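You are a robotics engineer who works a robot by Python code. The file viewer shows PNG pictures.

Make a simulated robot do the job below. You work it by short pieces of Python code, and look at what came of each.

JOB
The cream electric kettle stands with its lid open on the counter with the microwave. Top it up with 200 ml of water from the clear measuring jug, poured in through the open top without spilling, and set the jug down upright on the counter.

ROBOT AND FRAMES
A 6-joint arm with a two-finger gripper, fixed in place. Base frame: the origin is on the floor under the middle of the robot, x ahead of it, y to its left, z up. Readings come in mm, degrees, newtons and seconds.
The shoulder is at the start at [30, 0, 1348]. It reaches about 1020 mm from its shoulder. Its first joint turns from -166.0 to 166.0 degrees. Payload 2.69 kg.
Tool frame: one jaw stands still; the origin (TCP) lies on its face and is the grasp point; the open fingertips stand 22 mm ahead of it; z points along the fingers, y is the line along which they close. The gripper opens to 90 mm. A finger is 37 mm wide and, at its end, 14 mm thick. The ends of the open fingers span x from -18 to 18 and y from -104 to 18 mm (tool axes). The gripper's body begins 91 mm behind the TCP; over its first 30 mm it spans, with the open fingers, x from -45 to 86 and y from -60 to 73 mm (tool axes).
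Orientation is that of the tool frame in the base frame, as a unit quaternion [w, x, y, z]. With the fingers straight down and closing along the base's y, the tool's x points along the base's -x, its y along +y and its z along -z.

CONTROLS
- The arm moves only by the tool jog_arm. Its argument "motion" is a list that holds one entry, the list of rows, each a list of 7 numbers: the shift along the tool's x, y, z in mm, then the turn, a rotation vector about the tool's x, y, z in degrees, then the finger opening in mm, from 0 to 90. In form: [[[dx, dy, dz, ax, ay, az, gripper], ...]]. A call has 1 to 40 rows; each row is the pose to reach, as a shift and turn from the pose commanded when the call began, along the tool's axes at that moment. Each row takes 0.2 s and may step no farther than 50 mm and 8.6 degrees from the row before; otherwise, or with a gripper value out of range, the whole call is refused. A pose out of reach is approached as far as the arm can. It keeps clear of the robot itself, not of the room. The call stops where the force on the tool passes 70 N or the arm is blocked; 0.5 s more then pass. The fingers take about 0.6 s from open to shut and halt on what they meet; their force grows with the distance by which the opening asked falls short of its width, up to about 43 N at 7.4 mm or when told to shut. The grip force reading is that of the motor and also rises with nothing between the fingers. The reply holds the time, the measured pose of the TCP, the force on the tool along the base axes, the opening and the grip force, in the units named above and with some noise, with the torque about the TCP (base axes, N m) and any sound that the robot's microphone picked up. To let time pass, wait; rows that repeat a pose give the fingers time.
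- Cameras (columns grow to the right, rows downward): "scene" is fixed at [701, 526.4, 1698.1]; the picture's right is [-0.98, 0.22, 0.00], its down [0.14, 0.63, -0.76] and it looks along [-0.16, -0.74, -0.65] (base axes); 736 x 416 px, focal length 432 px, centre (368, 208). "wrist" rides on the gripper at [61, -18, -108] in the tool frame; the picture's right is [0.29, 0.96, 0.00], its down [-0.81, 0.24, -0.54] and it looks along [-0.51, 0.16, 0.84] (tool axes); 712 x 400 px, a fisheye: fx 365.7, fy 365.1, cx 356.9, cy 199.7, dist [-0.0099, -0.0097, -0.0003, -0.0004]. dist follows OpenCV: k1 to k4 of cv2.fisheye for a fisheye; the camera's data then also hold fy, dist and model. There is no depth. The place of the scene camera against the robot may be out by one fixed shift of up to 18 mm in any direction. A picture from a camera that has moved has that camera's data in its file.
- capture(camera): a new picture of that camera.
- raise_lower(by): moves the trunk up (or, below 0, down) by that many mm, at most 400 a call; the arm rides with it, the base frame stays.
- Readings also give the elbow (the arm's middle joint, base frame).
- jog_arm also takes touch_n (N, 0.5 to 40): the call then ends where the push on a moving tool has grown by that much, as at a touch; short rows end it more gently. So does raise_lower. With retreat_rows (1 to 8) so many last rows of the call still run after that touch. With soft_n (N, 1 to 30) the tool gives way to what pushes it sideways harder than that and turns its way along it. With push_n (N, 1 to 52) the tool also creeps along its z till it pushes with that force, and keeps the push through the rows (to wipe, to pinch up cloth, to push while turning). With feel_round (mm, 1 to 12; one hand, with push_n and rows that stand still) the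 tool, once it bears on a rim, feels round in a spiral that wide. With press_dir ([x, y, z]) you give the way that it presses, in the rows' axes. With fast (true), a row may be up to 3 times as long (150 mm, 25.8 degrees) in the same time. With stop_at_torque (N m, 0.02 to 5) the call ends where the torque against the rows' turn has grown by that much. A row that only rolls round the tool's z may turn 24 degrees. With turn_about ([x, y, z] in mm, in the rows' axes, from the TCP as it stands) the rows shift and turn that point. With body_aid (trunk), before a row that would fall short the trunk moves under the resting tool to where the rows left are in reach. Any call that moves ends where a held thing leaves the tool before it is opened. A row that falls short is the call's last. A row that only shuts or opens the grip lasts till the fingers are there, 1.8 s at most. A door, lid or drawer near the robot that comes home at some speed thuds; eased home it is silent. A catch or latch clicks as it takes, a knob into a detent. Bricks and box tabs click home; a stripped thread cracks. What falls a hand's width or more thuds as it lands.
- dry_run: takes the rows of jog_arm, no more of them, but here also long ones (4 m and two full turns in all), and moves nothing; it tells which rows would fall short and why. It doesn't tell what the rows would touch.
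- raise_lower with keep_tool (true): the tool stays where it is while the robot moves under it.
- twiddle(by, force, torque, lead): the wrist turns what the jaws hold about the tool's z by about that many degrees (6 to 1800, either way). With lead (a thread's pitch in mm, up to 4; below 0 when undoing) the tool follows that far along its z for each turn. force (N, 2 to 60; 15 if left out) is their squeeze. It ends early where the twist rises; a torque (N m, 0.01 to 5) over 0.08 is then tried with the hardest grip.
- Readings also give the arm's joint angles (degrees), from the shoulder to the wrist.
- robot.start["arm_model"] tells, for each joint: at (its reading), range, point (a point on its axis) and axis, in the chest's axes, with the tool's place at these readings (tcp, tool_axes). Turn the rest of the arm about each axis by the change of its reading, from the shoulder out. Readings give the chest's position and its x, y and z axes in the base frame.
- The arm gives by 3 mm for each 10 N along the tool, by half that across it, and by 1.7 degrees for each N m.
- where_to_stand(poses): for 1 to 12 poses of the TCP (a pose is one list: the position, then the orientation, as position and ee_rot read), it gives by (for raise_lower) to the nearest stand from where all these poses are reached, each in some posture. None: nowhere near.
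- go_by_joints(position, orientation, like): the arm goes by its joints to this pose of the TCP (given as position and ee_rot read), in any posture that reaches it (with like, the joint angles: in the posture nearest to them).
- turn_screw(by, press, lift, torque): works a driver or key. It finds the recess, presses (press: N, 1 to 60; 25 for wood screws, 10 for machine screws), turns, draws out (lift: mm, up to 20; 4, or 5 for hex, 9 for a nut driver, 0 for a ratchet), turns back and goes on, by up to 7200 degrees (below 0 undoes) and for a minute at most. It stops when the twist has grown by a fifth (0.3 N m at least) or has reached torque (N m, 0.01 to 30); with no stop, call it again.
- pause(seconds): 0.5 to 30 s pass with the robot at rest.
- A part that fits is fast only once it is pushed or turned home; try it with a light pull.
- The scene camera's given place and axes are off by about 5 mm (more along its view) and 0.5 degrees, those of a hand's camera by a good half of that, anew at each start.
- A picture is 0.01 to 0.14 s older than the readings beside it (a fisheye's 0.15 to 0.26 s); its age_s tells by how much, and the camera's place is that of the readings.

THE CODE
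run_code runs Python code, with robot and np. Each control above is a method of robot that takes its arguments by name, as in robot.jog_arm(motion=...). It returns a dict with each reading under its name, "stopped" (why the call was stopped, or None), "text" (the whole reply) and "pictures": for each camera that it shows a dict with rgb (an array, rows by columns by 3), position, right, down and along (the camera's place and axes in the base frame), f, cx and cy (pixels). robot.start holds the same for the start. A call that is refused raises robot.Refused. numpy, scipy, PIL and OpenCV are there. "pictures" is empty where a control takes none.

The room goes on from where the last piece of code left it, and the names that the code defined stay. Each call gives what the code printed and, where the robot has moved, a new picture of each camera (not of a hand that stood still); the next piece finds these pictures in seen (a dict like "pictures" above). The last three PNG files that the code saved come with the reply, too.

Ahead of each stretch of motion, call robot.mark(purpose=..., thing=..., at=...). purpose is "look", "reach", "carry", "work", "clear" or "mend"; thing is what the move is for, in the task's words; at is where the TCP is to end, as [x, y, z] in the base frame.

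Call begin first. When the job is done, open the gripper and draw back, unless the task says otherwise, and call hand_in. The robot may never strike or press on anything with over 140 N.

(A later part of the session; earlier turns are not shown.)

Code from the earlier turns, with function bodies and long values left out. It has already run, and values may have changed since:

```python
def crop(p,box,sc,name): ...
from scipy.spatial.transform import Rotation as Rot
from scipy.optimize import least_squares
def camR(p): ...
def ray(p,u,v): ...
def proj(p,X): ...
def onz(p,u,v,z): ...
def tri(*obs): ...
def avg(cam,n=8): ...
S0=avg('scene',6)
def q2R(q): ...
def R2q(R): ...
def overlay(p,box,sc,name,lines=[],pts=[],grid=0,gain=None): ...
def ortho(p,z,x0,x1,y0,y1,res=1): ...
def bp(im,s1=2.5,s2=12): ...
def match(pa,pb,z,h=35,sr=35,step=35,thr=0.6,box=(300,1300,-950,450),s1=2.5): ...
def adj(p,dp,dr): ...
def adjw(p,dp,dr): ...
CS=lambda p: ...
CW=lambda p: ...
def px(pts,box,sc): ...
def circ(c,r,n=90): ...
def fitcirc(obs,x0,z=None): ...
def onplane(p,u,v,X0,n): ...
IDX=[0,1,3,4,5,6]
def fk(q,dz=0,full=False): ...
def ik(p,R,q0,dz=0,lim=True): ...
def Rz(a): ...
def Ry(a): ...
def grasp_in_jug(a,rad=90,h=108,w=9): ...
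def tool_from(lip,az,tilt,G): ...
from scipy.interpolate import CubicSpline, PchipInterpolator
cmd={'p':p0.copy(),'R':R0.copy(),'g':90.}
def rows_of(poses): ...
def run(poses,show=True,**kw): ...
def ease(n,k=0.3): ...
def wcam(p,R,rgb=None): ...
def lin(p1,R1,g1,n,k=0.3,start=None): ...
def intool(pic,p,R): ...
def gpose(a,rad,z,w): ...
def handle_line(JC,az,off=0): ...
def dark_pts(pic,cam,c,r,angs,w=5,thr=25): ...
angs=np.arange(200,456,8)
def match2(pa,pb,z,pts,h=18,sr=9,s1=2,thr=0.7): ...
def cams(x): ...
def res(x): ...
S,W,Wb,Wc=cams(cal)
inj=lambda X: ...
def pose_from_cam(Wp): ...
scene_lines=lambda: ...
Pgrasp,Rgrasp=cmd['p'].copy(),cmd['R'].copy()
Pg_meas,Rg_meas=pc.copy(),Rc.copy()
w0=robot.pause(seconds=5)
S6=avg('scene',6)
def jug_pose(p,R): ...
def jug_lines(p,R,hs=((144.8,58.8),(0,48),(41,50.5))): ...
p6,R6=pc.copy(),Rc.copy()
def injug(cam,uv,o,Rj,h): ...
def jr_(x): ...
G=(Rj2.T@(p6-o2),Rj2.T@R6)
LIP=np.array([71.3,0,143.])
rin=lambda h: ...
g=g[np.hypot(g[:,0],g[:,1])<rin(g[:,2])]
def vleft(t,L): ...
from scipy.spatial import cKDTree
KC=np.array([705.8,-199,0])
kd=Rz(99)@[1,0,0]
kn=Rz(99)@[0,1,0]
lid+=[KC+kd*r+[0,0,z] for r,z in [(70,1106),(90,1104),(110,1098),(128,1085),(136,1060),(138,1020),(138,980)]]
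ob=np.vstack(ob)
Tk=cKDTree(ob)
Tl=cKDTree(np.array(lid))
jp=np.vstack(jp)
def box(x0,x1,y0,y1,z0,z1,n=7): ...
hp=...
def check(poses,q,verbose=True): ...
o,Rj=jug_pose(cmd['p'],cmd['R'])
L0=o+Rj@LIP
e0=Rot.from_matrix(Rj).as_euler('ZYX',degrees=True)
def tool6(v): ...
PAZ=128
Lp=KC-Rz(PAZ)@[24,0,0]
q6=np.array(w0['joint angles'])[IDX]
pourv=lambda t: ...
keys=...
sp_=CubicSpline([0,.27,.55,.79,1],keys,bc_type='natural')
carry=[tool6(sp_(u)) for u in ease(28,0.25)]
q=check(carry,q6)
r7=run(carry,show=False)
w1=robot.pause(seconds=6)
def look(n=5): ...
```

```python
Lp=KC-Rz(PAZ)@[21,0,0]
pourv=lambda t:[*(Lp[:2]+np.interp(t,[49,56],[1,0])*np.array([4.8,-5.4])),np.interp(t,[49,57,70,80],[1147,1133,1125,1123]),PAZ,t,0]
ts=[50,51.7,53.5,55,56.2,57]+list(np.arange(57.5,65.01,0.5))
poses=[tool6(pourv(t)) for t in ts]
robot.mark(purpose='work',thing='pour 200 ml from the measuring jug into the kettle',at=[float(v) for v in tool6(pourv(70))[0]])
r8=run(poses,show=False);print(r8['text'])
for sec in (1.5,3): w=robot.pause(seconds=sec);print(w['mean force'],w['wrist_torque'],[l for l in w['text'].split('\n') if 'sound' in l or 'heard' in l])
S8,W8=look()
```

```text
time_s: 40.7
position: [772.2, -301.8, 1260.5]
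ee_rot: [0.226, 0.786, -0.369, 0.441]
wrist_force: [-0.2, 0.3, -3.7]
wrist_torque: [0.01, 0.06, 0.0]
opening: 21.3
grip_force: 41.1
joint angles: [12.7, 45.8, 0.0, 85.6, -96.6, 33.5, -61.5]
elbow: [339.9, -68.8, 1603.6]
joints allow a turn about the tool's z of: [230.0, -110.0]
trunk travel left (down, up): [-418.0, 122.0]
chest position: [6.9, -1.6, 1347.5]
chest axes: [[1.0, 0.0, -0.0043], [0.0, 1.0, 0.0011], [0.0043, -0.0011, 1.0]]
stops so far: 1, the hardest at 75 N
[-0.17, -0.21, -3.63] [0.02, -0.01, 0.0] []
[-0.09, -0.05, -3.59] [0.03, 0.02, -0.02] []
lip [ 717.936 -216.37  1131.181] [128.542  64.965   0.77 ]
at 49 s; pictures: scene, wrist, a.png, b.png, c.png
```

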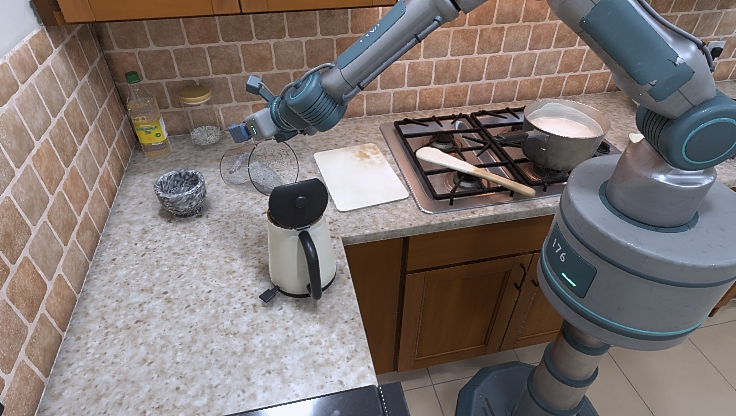

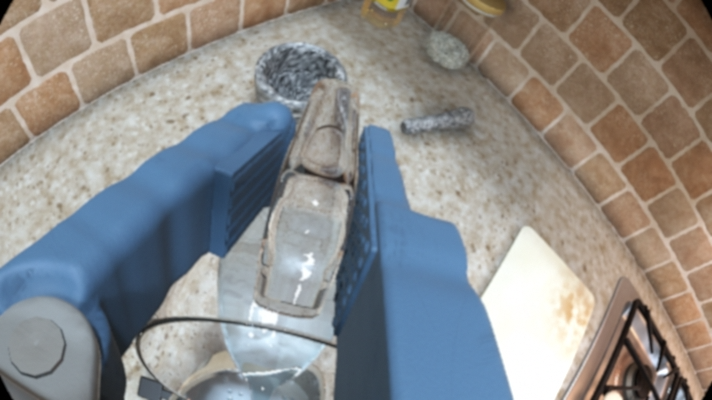

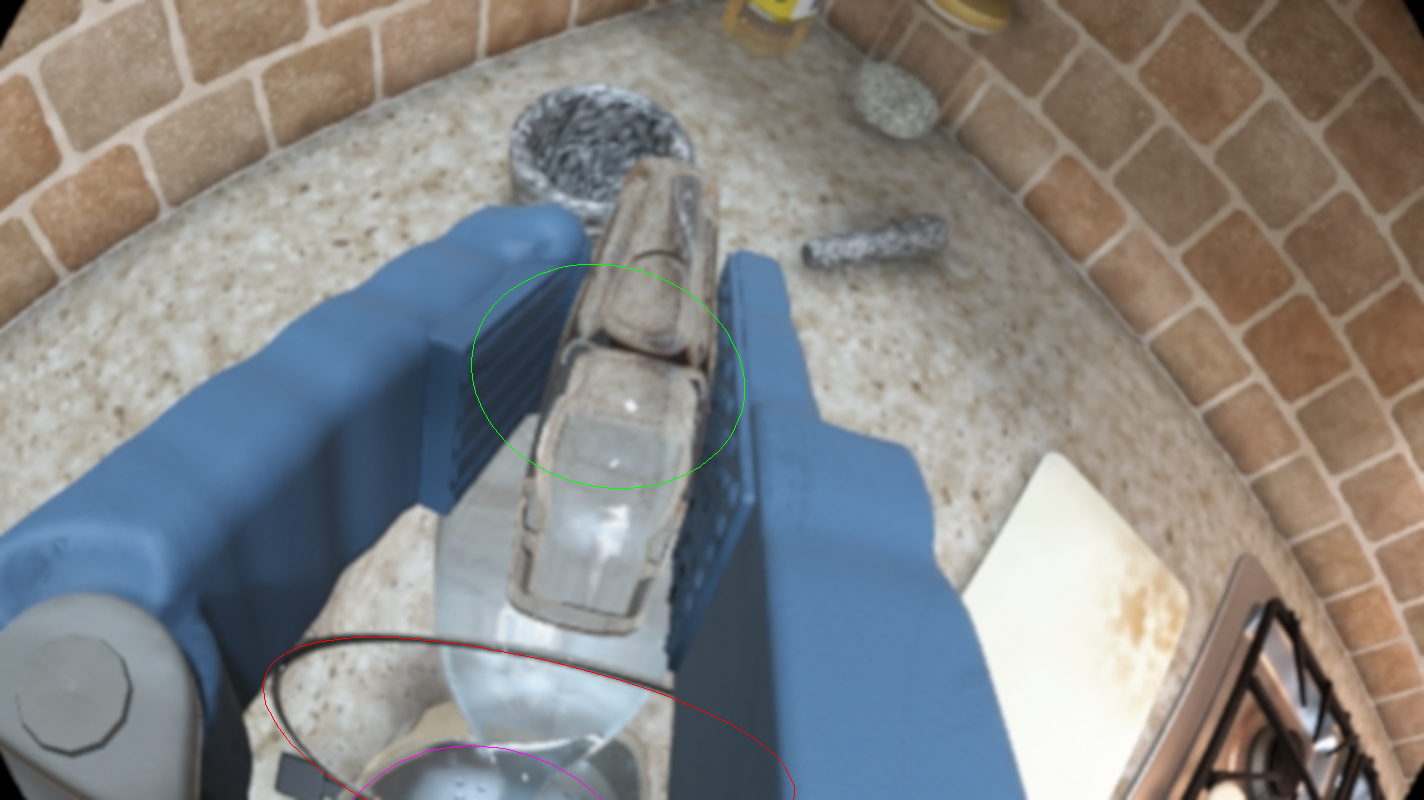

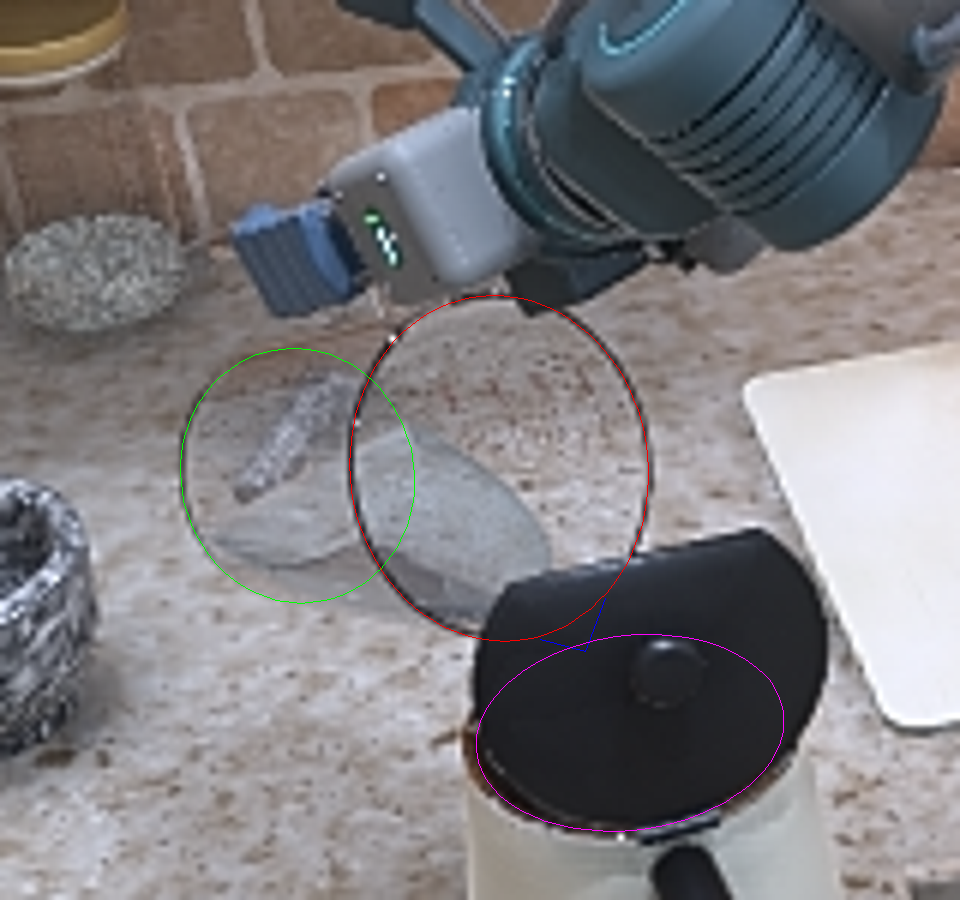

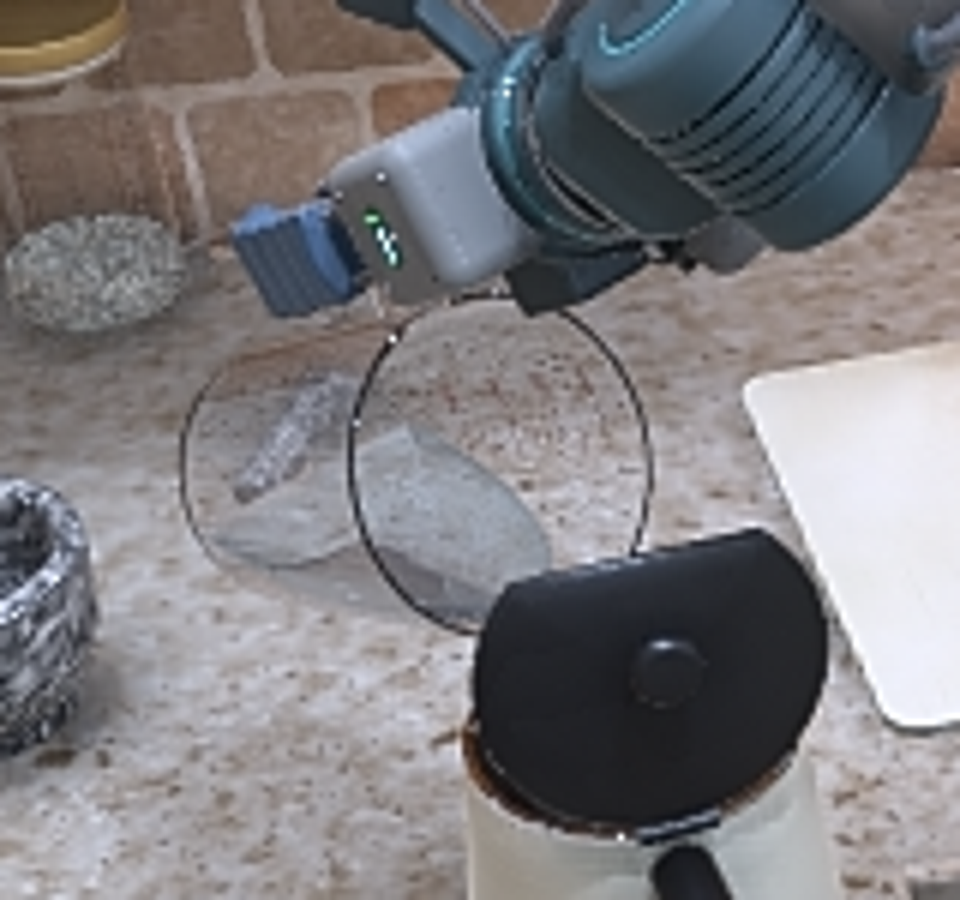

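```python
poses=[tool6(pourv(t)) for t in np.arange(65.5,72.01,0.5)]
r9=run(poses,show=False);print(r9['stopped'],r9['time_s'],r9['wrist_force'])
if r9['pictures']: 
    crop(r9['pictures']['scene'],(190,90,350,320),4,'d.png')
for sec in (1.5,4): w=robot.pause(seconds=sec);print(w['time_s'],w['mean force'],w['wrist_torque'])
S9,W9=look(2)
```

```text
None 53.0 [-0.5, -0.9, -2.7]
54.7 [-0.01, 0.07, -2.87] [0.06, 0.02, -0.02]
58.9 [0.01, 0.15, -2.81] [0.0, 0.05, -0.01]
lip [ 717.455 -214.324 1127.328] [128.178  71.833   0.19 ]
at 60 s; pictures: scene, wrist, a.png, b.png, c.png
```

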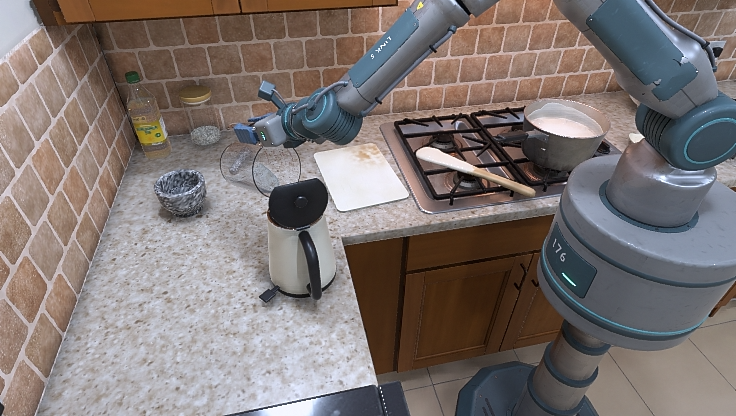

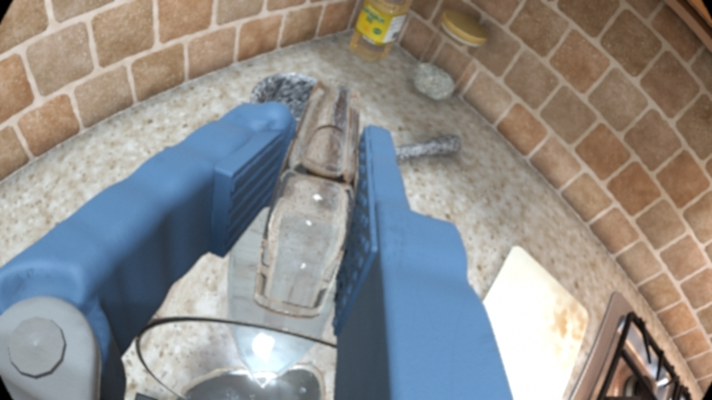

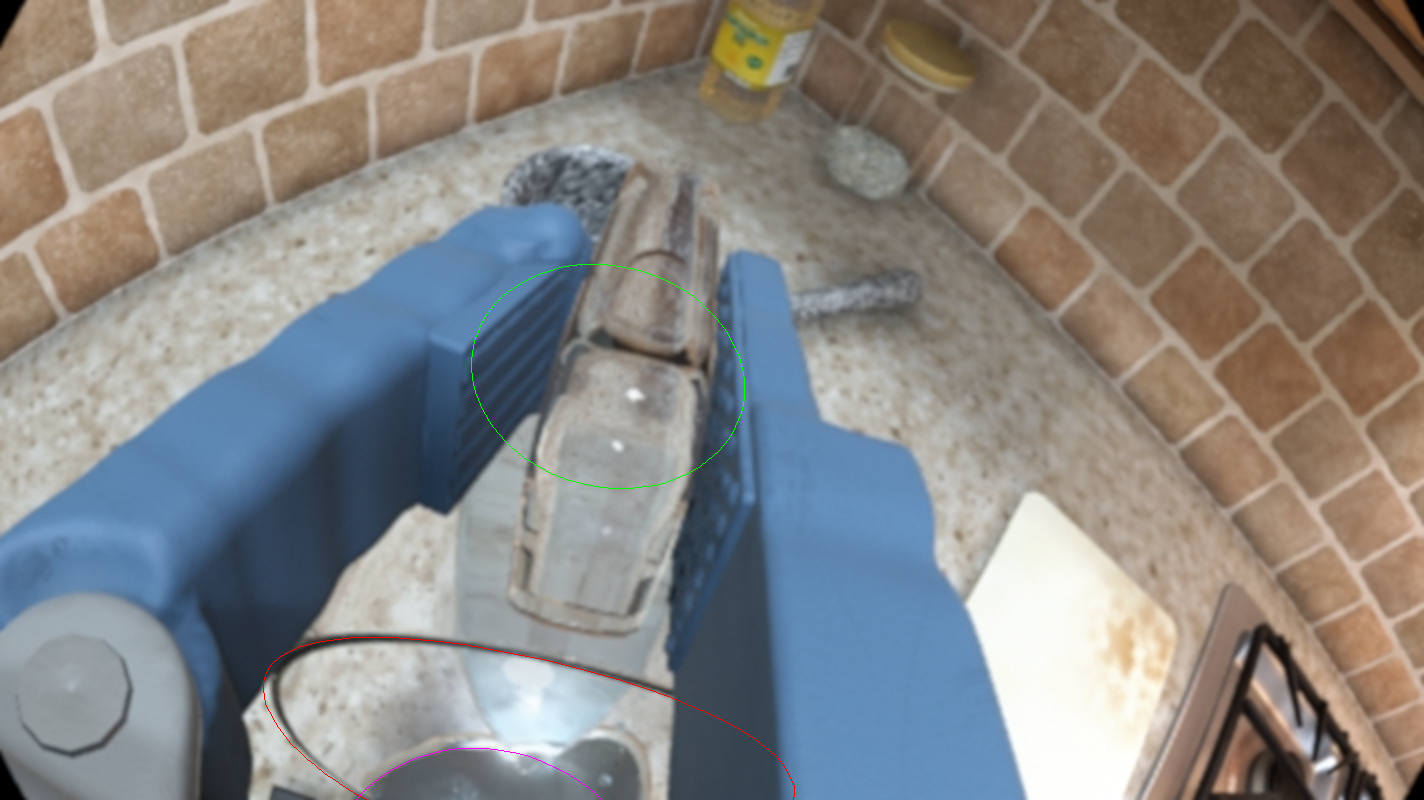

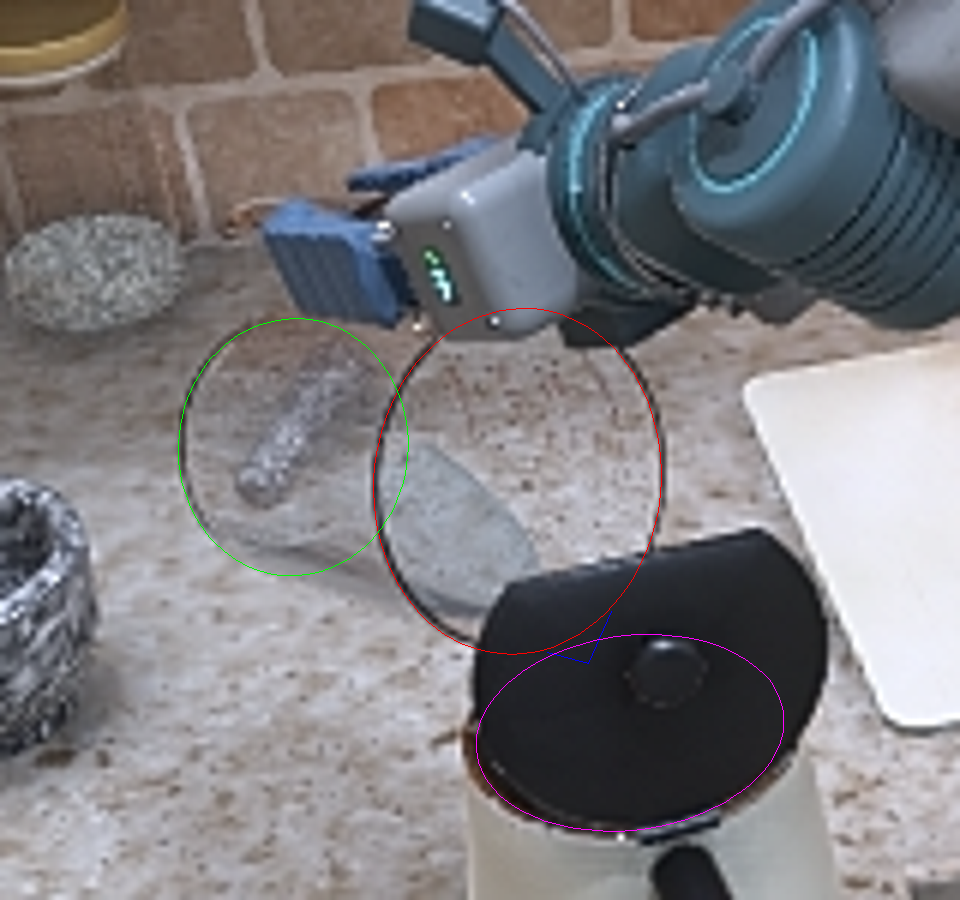

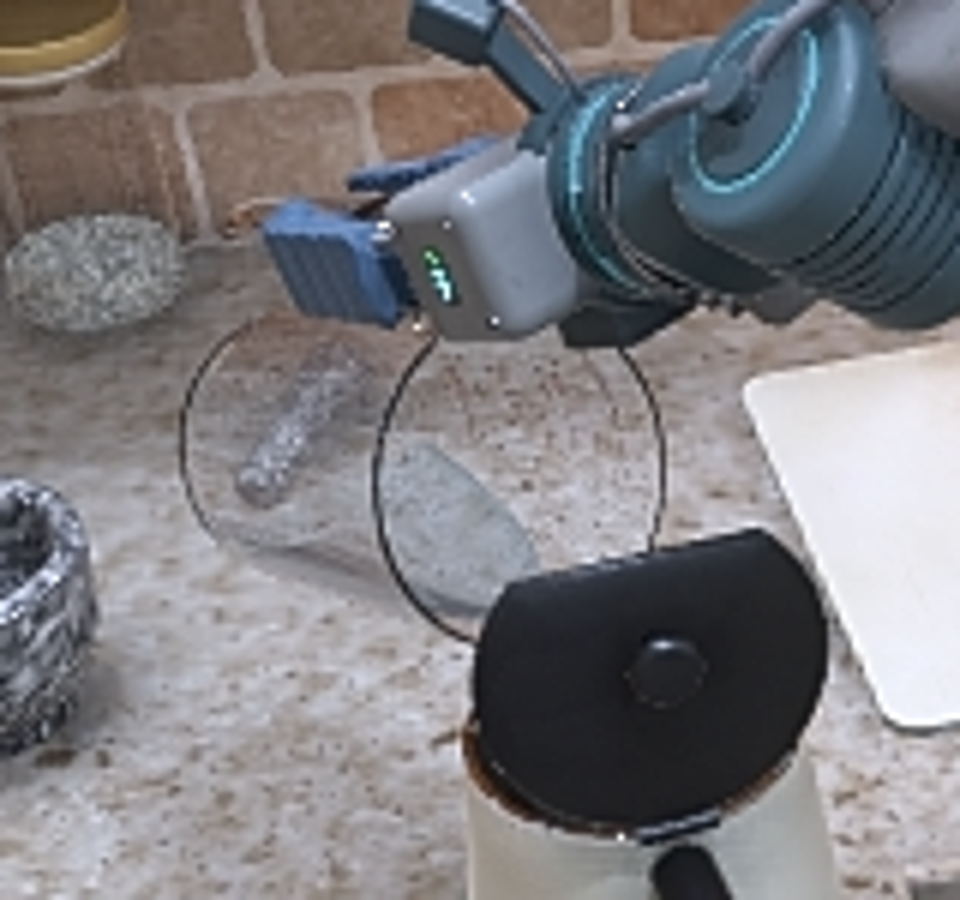

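```python
def vl(t,h,head):
    t=np.radians(t);return ((-g[:,0]*np.sin(t)+g[:,2]*np.cos(t))<(-rin(h)*np.sin(t)+h*np.cos(t))+head).sum()/1e3
for h,head in [(100,2),(105,4),(110,2),(110,4),(115,2),(120,2)]:
    v=np.array([vl(t,h,head) for t in (65,71.9,76,77,78,79,80,81,82)]);print(h,head,'V0',round(v[1]+132),(v[1]+132-v).round(0))
```

```text
100 2 V0 203 [ 78. 132. 158. 164. 169. 174. 179. 183. 187.]
105 4 V0 227 [ 69. 132. 163. 170. 176. 182. 188. 193. 198.]
110 2 V0 220 [ 64. 132. 165. 172. 179. 185. 191. 197. 202.]
110 4 V0 237 [ 62. 132. 166. 174. 181. 188. 194. 201. 206.]
115 2 V0 230 [ 57. 132. 168. 176. 184. 191. 198. 204. 210.]
120 2 V0 240 [ 49. 132. 173. 181. 190. 198. 205. 212. 218.]
at 60 s; pictures: none, as the robot has not moved
```

```python
robot.mark(purpose='work',thing='pour 200 ml from the measuring jug into the kettle',at=[float(v) for v in tool6(pourv(79.5))[0]])
poses=[tool6(pourv(t)) for t in np.linspace(72.6,79.5,12)]
r10=run(poses,show=False);print(r10['stopped'],r10['time_s'],r10['wrist_force'])
for sec in (1.5,6): w=robot.pause(seconds=sec);print(w['time_s'],w['mean force'],w['wrist_torque'])
S10,W10=look(2)
```

```text
None 63.1 [0.3, 0.4, -2.7]
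64.8 [0.18, 0.16, -2.25] [0.07, 0.07, -0.02]
71.0 [0.07, -0.09, -2.04] [0.03, 0.07, 0.0]
lip [ 718.62  -214.972 1125.117] [128.798  79.618   0.723]
at 72 s; pictures: scene, wrist, a.png, b.png, c.png
```

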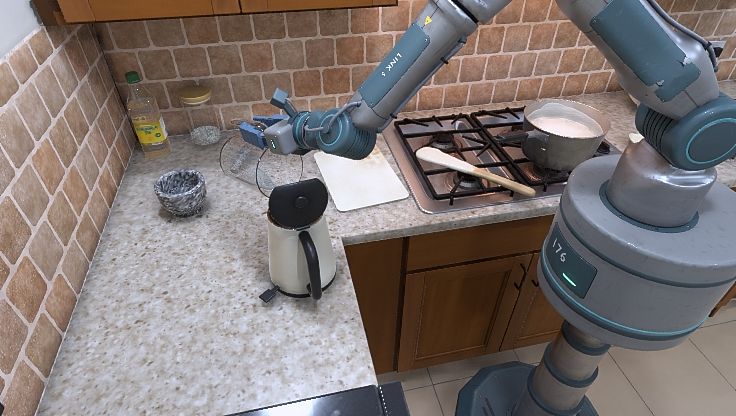

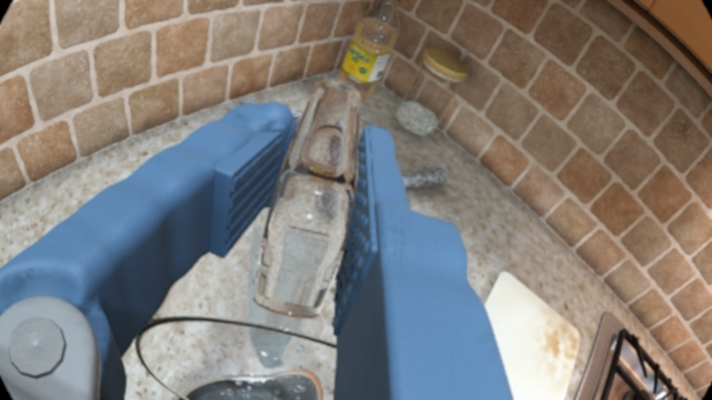

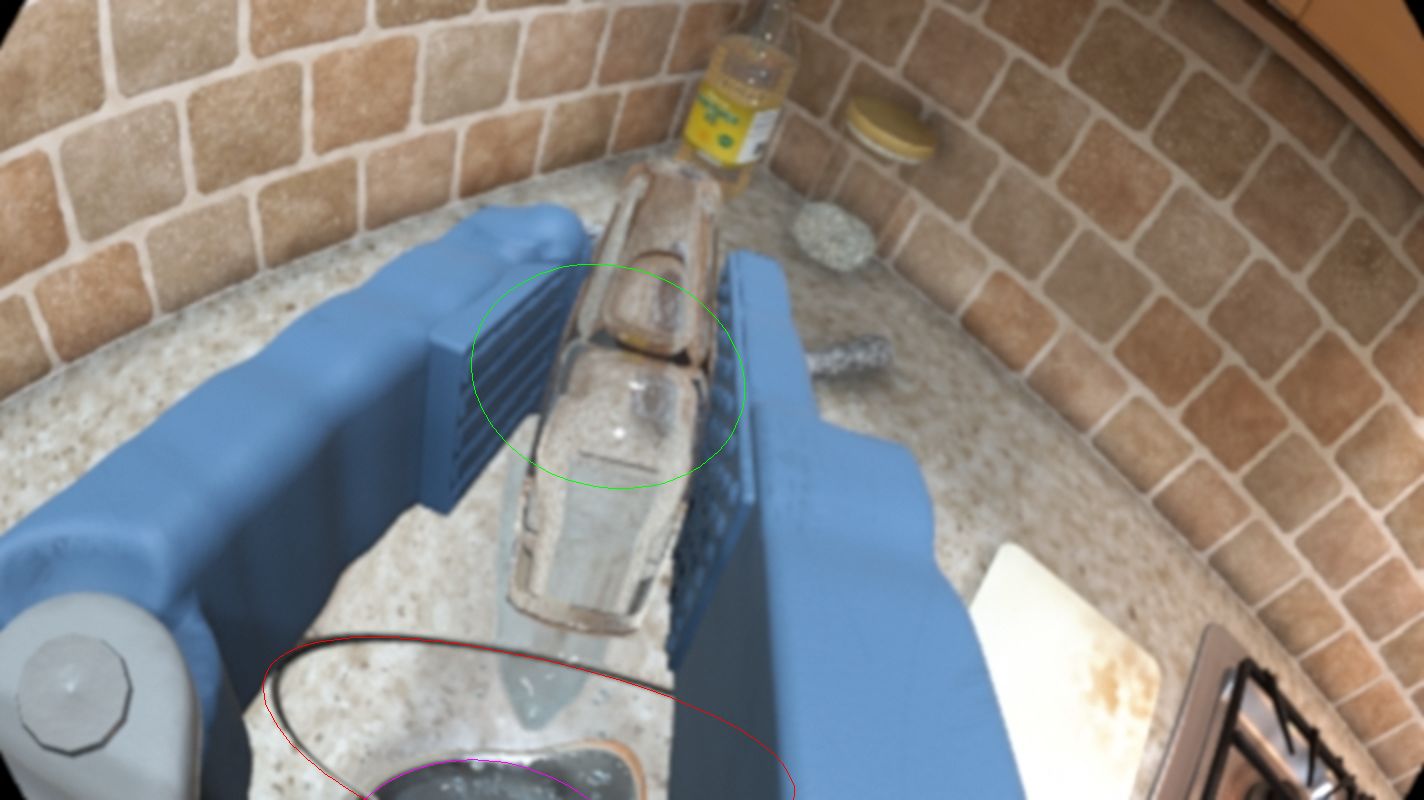

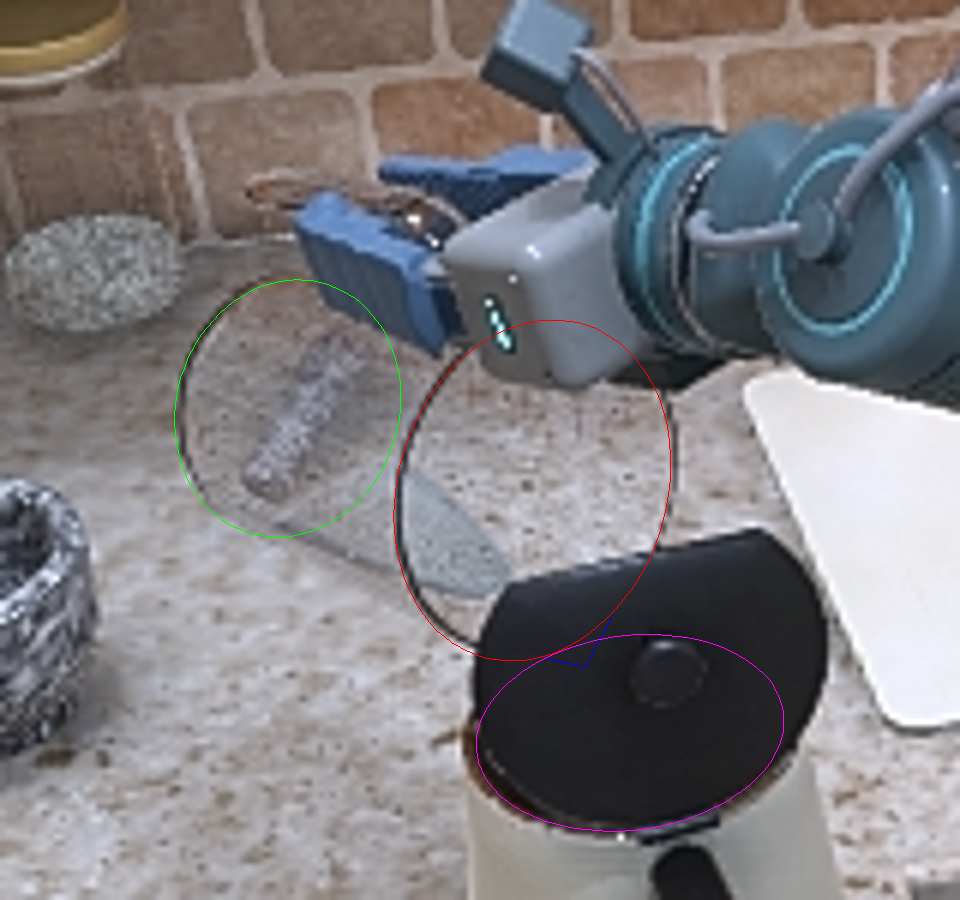

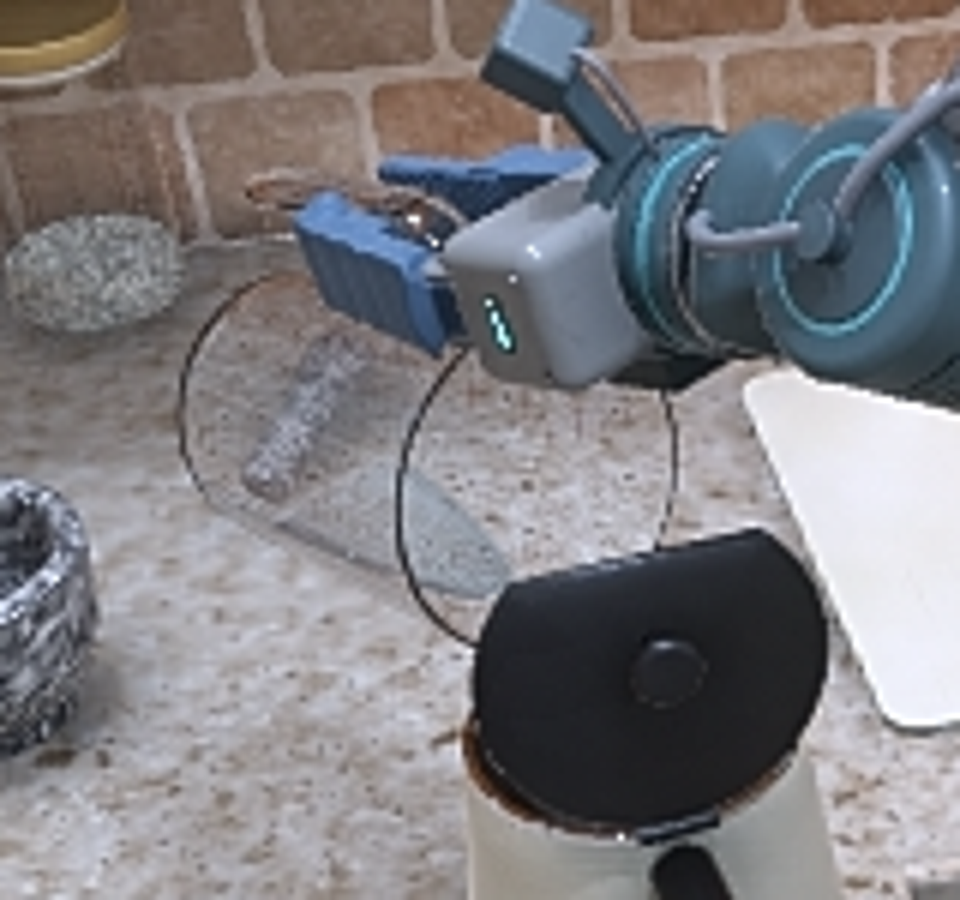

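```python
Pset=Pgrasp+[20,5,0]
o,Rj=jug_pose(Pset+[0,0,10],Rgrasp);Le=o+Rj@LIP
keys=np.array([pourv(79.5),pourv(66),[Lp[0]+6,Lp[1]-5,1152,PAZ,53,0],[775,-185,1215,133,45,0],[762,-65,1252,141,35,0],[682,50,1222,147,18,0],[Le[0]+6,Le[1]-6,1130,e0[0],3,e0[2]],[*Le,*e0]])
sp_=PchipInterpolator([0,.11,.24,.41,.55,.72,.89,1],keys)
back=[tool6(sp_(u)) for u in ease(36,0.12)]
q=check(back,np.array(w['joint angles'])[IDX])
mn=[]
for p,R,_ in back:
    o,Rj=jug_pose(p,R);J=jp@Rj.T+o;H=hp@R.T+p;mn.append([Tk.query(J)[0].min(),Tl.query(J)[0].min(),Tl.query(H)[0].min()])
mn=np.min(mn,0);dr=robot.dry_run(motion=[rows_of(back)])['text'];print(mn,dr)
if mn[0]>14 and mn[1]>30 and mn[2]>28 and 'every row' in dr:
    robot.mark(purpose='carry',thing='clear measuring jug',at=[float(v) for v in Pset])
    r11=run(back,show=False);print(r11['stopped'])
    w2=robot.pause(seconds=5);print(w2['text'])
    S11=avg('scene',6);W11=avg('wrist',6);pc,Rc=pose_from_cam(W11);print(pc,Pg_meas,Rot.from_matrix(Rc@Rg_meas.T).as_rotvec(degrees=True))
    overlay(CS(S11),(255,270,395,410),7,'c.png',grid=10)
```

```text
[ 719. -216. 1123.] t 78.8 jug-k 20 jug-lid 44 hand 35 xmax hi 767 [   9.   46.   94. -118.   48.  -38.] 0.0
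[ 719. -216. 1123.] t 76.7 jug-k 19 jug-lid 46 hand 37 xmax hi 773 [  10.   46.   93. -116.   45.  -40.] 0.0
[ 719. -216. 1124.] t 73.6 jug-k 18 jug-lid 48 hand 41 xmax hi 782 [  11.   46.   91. -112.   42.  -45.] 0.0
[ 719. -216. 1125.] t 70.1 jug-k 17 jug-lid 51 hand 47 xmax hi 792 [  11.   46.   88. -107.   38.  -51.] 0.0
[ 719. -216. 1127.] t 66.6 jug-k 16 jug-lid 53 hand 53 xmax hi 802 [  12.   47.   86. -100.   34.  -58.] 0.0
[ 719. -216. 1130.] t 63.2 jug-k 17 jug-lid 55 hand 60 xmax hi 812 [ 13.  47.  83. -91.  32. -67.] 0.0
[ 720. -218. 1135.] t 59.8 jug-k 20 jug-lid 58 hand 69 xmax hi 822 [ 14.  48.  79. -81.  30. -78.] 0.0
[ 722. -219. 1141.] t 56.6 jug-k 24 jug-lid 61 hand 80 xmax hi 832 [ 15.  49.  75. -70.  30. -89.] 0.0
[ 724. -220. 1149.] t 54.0 jug-k 30 jug-lid 62 hand 91 xmax hi 841 [ 16.  50.  71. -60.  31. -99.] 0.0
[ 727. -220. 1157.] t 52.0 jug-k 37 jug-lid 62 hand 100 xmax hi 850 [  16.   51.   68.  -53.   32. -107.] 0.0
[ 736. -217. 1167.] t 50.4 jug-k 47 jug-lid 61 hand 112 xmax hi 863 [  16.   53.   63.  -46.   34. -114.] 0.0
[ 748. -212. 1179.] t 49.1 jug-k 58 jug-lid 57 hand 123 xmax hi 880 [  16.   55.   57.  -40.   38. -121.] 0.0
[ 761. -204. 1192.] t 47.9 jug-k 71 jug-lid 53 hand 132 xmax hi 897 [  15.   57.   50.  -35.   41. -127.] 0.0
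[ 771. -195. 1204.] t 46.6 jug-k 82 jug-lid 48 hand 141 xmax hi 912 [  15.   59.   43.  -31.   46. -132.] 0.0
[ 775. -185. 1215.] t 45.1 jug-k 87 jug-lid 43 hand 148 xmax hi 922 [  14.   61.   38.  -27.   49. -137.] 0.0
[ 774. -169. 1225.] t 43.2 jug-k 88 jug-lid 36 hand 153 xmax hi 928 [  13.   62.   35.  -24.   53. -140.] 0.0
[ 772. -143. 1235.] t 41.2 jug-k 86 jug-lid 36 hand 157 xmax hi 934 [  12.   62.   32.  -22.   56. -142.] 0.0
[ 769. -112. 1245.] t 39.0 jug-k 84 jug-lid 40 hand 157 xmax hi 939 [  10.   63.   30.  -20.   59. -144.] 0.0
[ 765.  -82. 1251.] t 36.6 jug-k 84 jug-lid 42 hand 144 xmax hi 944 [   8.   64.   28.  -18.   63. -145.] 0.0
[ 760.  -57. 1252.] t 34.1 jug-k 83 jug-lid 42 hand 134 xmax hi 947 [   7.   65.   25.  -16.   66. -146.] 0.0
[ 750.  -34. 1250.] t 31.2 jug-k 80 jug-lid 40 hand 121 xmax hi 946 [   6.   64.   27.  -14.   67. -147.] 0.0
[ 735.  -11. 1245.] t 28.1 jug-k 77 jug-lid 40 hand 106 xmax hi 940 [   4.   63.   32.  -13.   66. -147.] 0.0
[ 717.   10. 1239.] t 24.9 jug-k 77 jug-lid 46 hand 93 xmax hi 932 [   3.   61.   37.  -11.   66. -147.] 0.0
[ 700.   30. 1232.] t 21.7 jug-k 81 jug-lid 57 hand 85 xmax hi 923 [   2.   59.   42.   -9.   65. -148.] 0.0
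[ 685.   46. 1224.] t 18.7 jug-k 90 jug-lid 65 hand 85 xmax hi 912 [   2.   59.   45.   -7.   65. -148.] 0.0
[ 672.   61. 1214.] t 15.7 jug-k 100 jug-lid 60 hand 88 xmax hi 903 [   1.   59.   47.   -6.   66. -148.] 0.0
[ 659.   76. 1200.] t 12.5 jug-k 112 jug-lid 59 hand 91 xmax hi 895 [   0.   60.   49.   -4.   66. -148.] 0.0
[ 646.   89. 1183.] t 9.3 jug-k 124 jug-lid 63 hand 73 xmax hi 840 [  -0.   61.   51.   -2.   65. -149.] 0.0
[ 635.  100. 1164.] t 6.5 jug-k 136 jug-lid 72 hand 53 xmax hi 836 [  -1.   62.   52.   -1.   65. -149.] 0.0
[ 627.  109. 1145.] t 4.2 jug-k 144 jug-lid 80 hand 39 xmax hi 836 [  -1.   64.   52.    1.   65. -149.] 0.0
[ 623.  113. 1127.] t 2.8 jug-k 148 jug-lid 84 hand 33 xmax hi 838 [  -1.   66.   52.    1.   64. -150.] 0.0
[ 620.  115. 1110.] t 1.8 jug-k 150 jug-lid 86 hand 30 xmax hi 839 [  -1.   67.   52.    2.   64. -150.] 0.0
[ 618.  117. 1093.] t 1.1 jug-k 151 jug-lid 87 hand 29 xmax hi 780 [  -1.   69.   51.    3.   63. -150.] 0.0
[ 617.  118. 1079.] t 0.7 jug-k 152 jug-lid 88 hand 28 xmax hi 0 [  -1.   71.   51.    3.   63. -150.] 0.0
[ 617.  118. 1070.] t 0.6 jug-k 152 jug-lid 87 hand 28 xmax hi 0 [  -1.   72.   50.    3.   62. -150.] 0.0
[ 617.  118. 1067.] t 0.6 jug-k 152 jug-lid 87 hand 28 xmax hi 0 [  -1.   72.   50.    3.   62. -150.] 0.0
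[16.354 36.058 27.822] every row is in reach
at 75 s; pictures: scene, wrist
```

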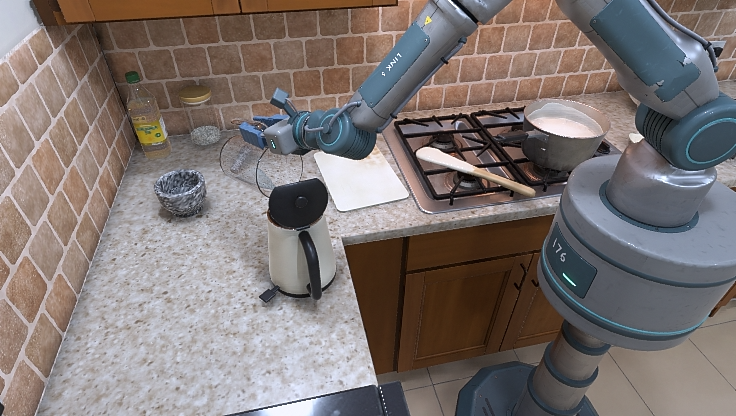

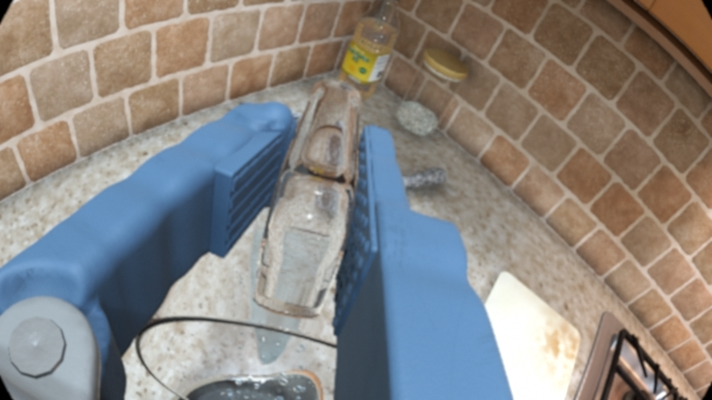

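```python
Pset=Pset+[0,10,0];keys[-2:,1]+=10
sp_=PchipInterpolator([0,.11,.24,.41,.55,.72,.89,1],keys)
back=[tool6(sp_(u)) for u in ease(36,0.12)]
robot.mark(purpose='carry',thing='clear measuring jug',at=[float(v) for v in Pset])
r11=run(back,show=False);print(r11['stopped'])
w2=robot.pause(seconds=5);print(w2['text'])
S11=avg('scene',6);W11=avg('wrist',6);pc,Rc=pose_from_cam(W11);print(pc,Pg_meas,Rot.from_matrix(Rc@Rg_meas.T).as_rotvec(degrees=True))
o,Rj=jug_pose(pc,Rc);print(o,Rot.from_matrix(Rj).as_euler('ZYX',degrees=True))
overlay(CS(S11),(255,270,395,410),7,'c.png',grid=10)
```

```text
None
time_s: 88.7
position: [748.7, 34.6, 1032.9]
ee_rot: [-0.008, 0.965, -0.259, -0.043]
wrist_force: [0.0, 0.1, -1.6]
mean force: [0.0, 0.03, -1.9]
wrist_torque: [-0.09, -0.13, 0.01]
opening: 21.3
grip_force: 41.0
joint angles: [-2.0, 70.7, 0.0, 52.4, 2.6, 61.1, -149.3]
elbow: [425.1, 12.4, 1445.8]
trunk travel left (down, up): [-418.0, 122.0]
chest position: [6.0, 0.1, 1347.2]
chest axes: [[1.0, 0.0, -0.0046], [0.0, 1.0, -0.0002], [0.0046, 0.0002, 1.0]]
stops so far: 1, the hardest at 75 N
[ 748.702   36.585 1032.836] [ 727.154   21.089 1023.071] [-0.251 -0.042 -0.525]
[679.066  91.384 924.587] [148.349   0.453   0.493]
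at 89 s; pictures: scene, wrist, c.png
```

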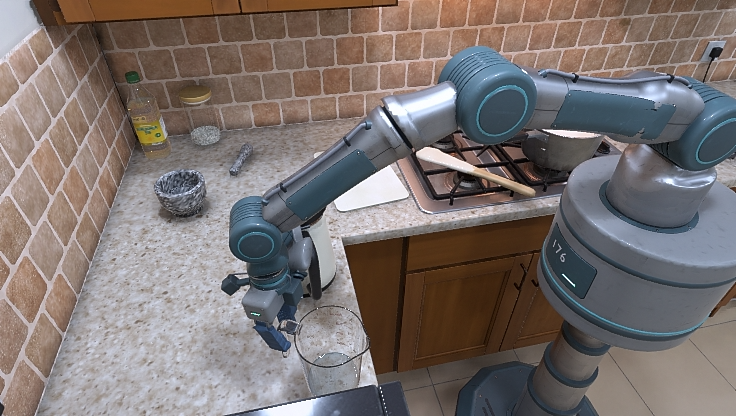

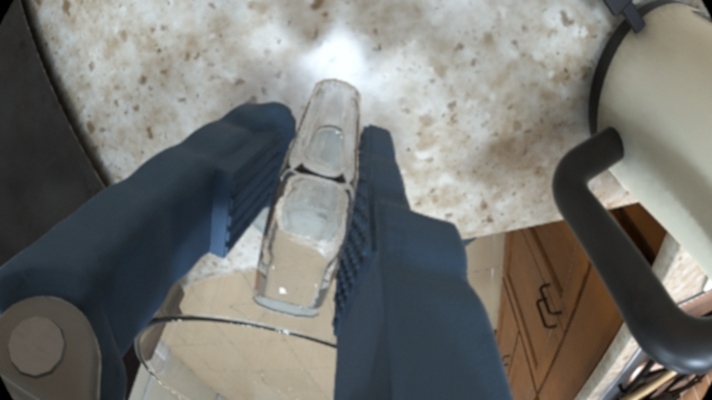

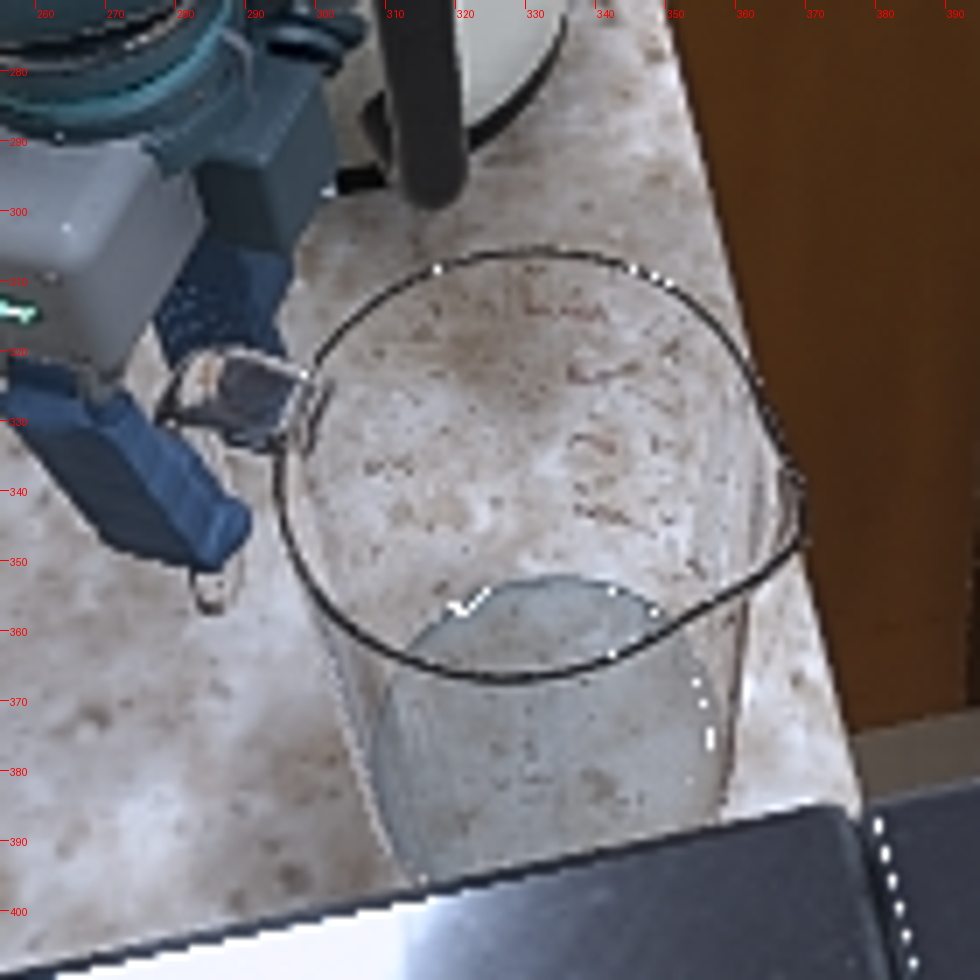

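```python
def level(Sp,p,R,wat,rfun):
    Sg=CS(Sp);o,Rj=jug_pose(p,R);c=o+Rj@[0,0,144.8];rs=dark_pts(Sp,Sg,c,58.8,angs,4,40)
    def rr(x):
        o2=o+[x[0],x[1],0]
        return [np.hypot(*injug(Sg,uv,o2,Rj,144.8)[:2])-58.8 for uv in rs]+[np.hypot(*injug(Sg,uv,o2,Rj,x[2])[:2])-rfun(x[2]) for uv in wat]
    f=least_squares(rr,[0,0,20],loss='soft_l1');return f.x,f.fun.std()
wat11=px([(520,580),(550,575),(585,579),(620,592),(430,625),(650,610)],(255,270),7)
wat6t=px([(560,461),(520,465),(480,480),(430,510),(700,520),(640,477),(600,465)],(260,240),7)
h1=level(S6,p6,R6,wat6t,rin);h2=level(S11,pc,Rc,wat11,rin);print(h1,h2)
hh=np.linspace(h2[0][2],h1[0][2],100);print('poured by level',np.mean(np.pi*rin(hh)**2)*(hh[-1]-hh[0])/1e3)
robot.mark(purpose='carry',thing='clear measuring jug',at=[float(v) for v in Pset])
b=cmd['p'].copy()
r12=run([(b-[0,0,d],cmd['R'],0) for d in (3.5,6.5,8.5,10,11,12)],touch_n=3)
```

```text
(array([ 0.074,  0.115, 38.199]), np.float64(0.4988635635878937)) (array([-1.258, -1.706, 11.992]), np.float64(0.4492404667720346))
poured by level 192.82338295164757
time_s: 90.4
position: [747.6, 35.8, 1023.8]
ee_rot: [-0.009, 0.965, -0.259, -0.046]
wrist_force: [0.5, 0.1, -0.2]
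wrist_torque: [0.07, 0.0, -0.01]
opening: 21.3
grip_force: 40.7
joint angles: [-2.0, 71.7, 0.0, 51.7, 2.9, 61.0, -149.5]
elbow: [424.9, 13.1, 1441.7]
joints allow a turn about the tool's z of: [320.0, -20.0]
trunk travel left (down, up): [-417.0, 123.0]
chest position: [5.8, 0.0, 1347.3]
chest axes: [[1.0, 0.0, -0.0044], [0.0, 1.0, -0.0001], [0.0044, 0.0001, 1.0]]
stops so far: 1, the hardest at 75 N
stopped in row 6: the force on the tool changed by as much as was asked; the commanded pose now lies on the row's line, as far along as the tool got
err [-0.448  0.941  2.931] [-0.141  0.496 -0.131]
at 90 s; pictures: scene, wrist
```

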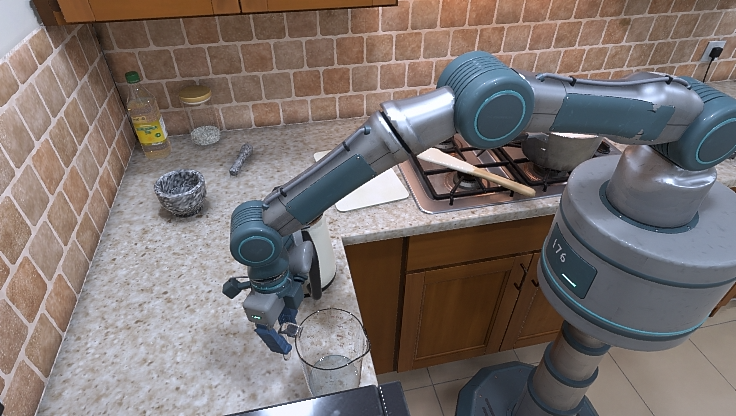

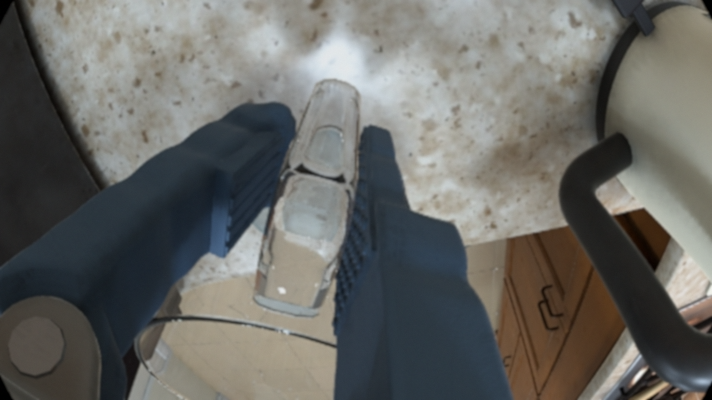

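```python
b=cmd['p'].copy();R=cmd['R'];y=R[:,1]
end=np.array([700,20,1275.])
robot.mark(purpose='clear',thing='clear measuring jug',at=[float(v) for v in end])
a=b+y*9+[0,0,2];c1=a+[0,0,190]
poses=[(b,R,44),(b+y*6,R,44),(a,R,44)]+[((1-u)**2*a+2*u*(1-u)*c1+u*u*end,R,44+46*min(1,u*1.5)) for u in ease(9,0.4)]
r13=run(poses)
S13=avg('scene',6);W13=avg('wrist',6)
a=np.concatenate([S0['rgb'][150:410,220:400],S13['rgb'][150:410,220:400]],1);crop(a,(0,0,360,260),4,'b.png')
overlay(CW(W13),(0,0,712,400),2,'a.png',[circ([678,90,1059],58.8),circ([*KC[:2],1108],59)])
```

```text
time_s: 93.6
position: [699.2, 19.6, 1275.1]
ee_rot: [-0.012, 0.965, -0.258, -0.043]
wrist_force: [0.6, -0.7, 0.0]
wrist_torque: [-0.02, 0.0, 0.01]
opening: 89.8
grip_force: 0.1
joint angles: [-0.6, 45.3, 0.0, 64.7, 2.7, 74.3, -150.2]
elbow: [347.2, 4.5, 1606.7]
joints allow a turn about the tool's z of: [320.0, -20.0]
trunk travel left (down, up): [-417.0, 123.0]
chest position: [5.3, -1.1, 1348.0]
chest axes: [[1.0, 0.0, -0.0038], [0.0, 1.0, -0.0001], [0.0038, 0.0001, 1.0]]
stops so far: 1, the hardest at 75 N
err [-0.8 -0.4  0.1] [ 0.248 -0.422  0.092]
at 94 s; pictures: scene, wrist, b.png, a.png
```

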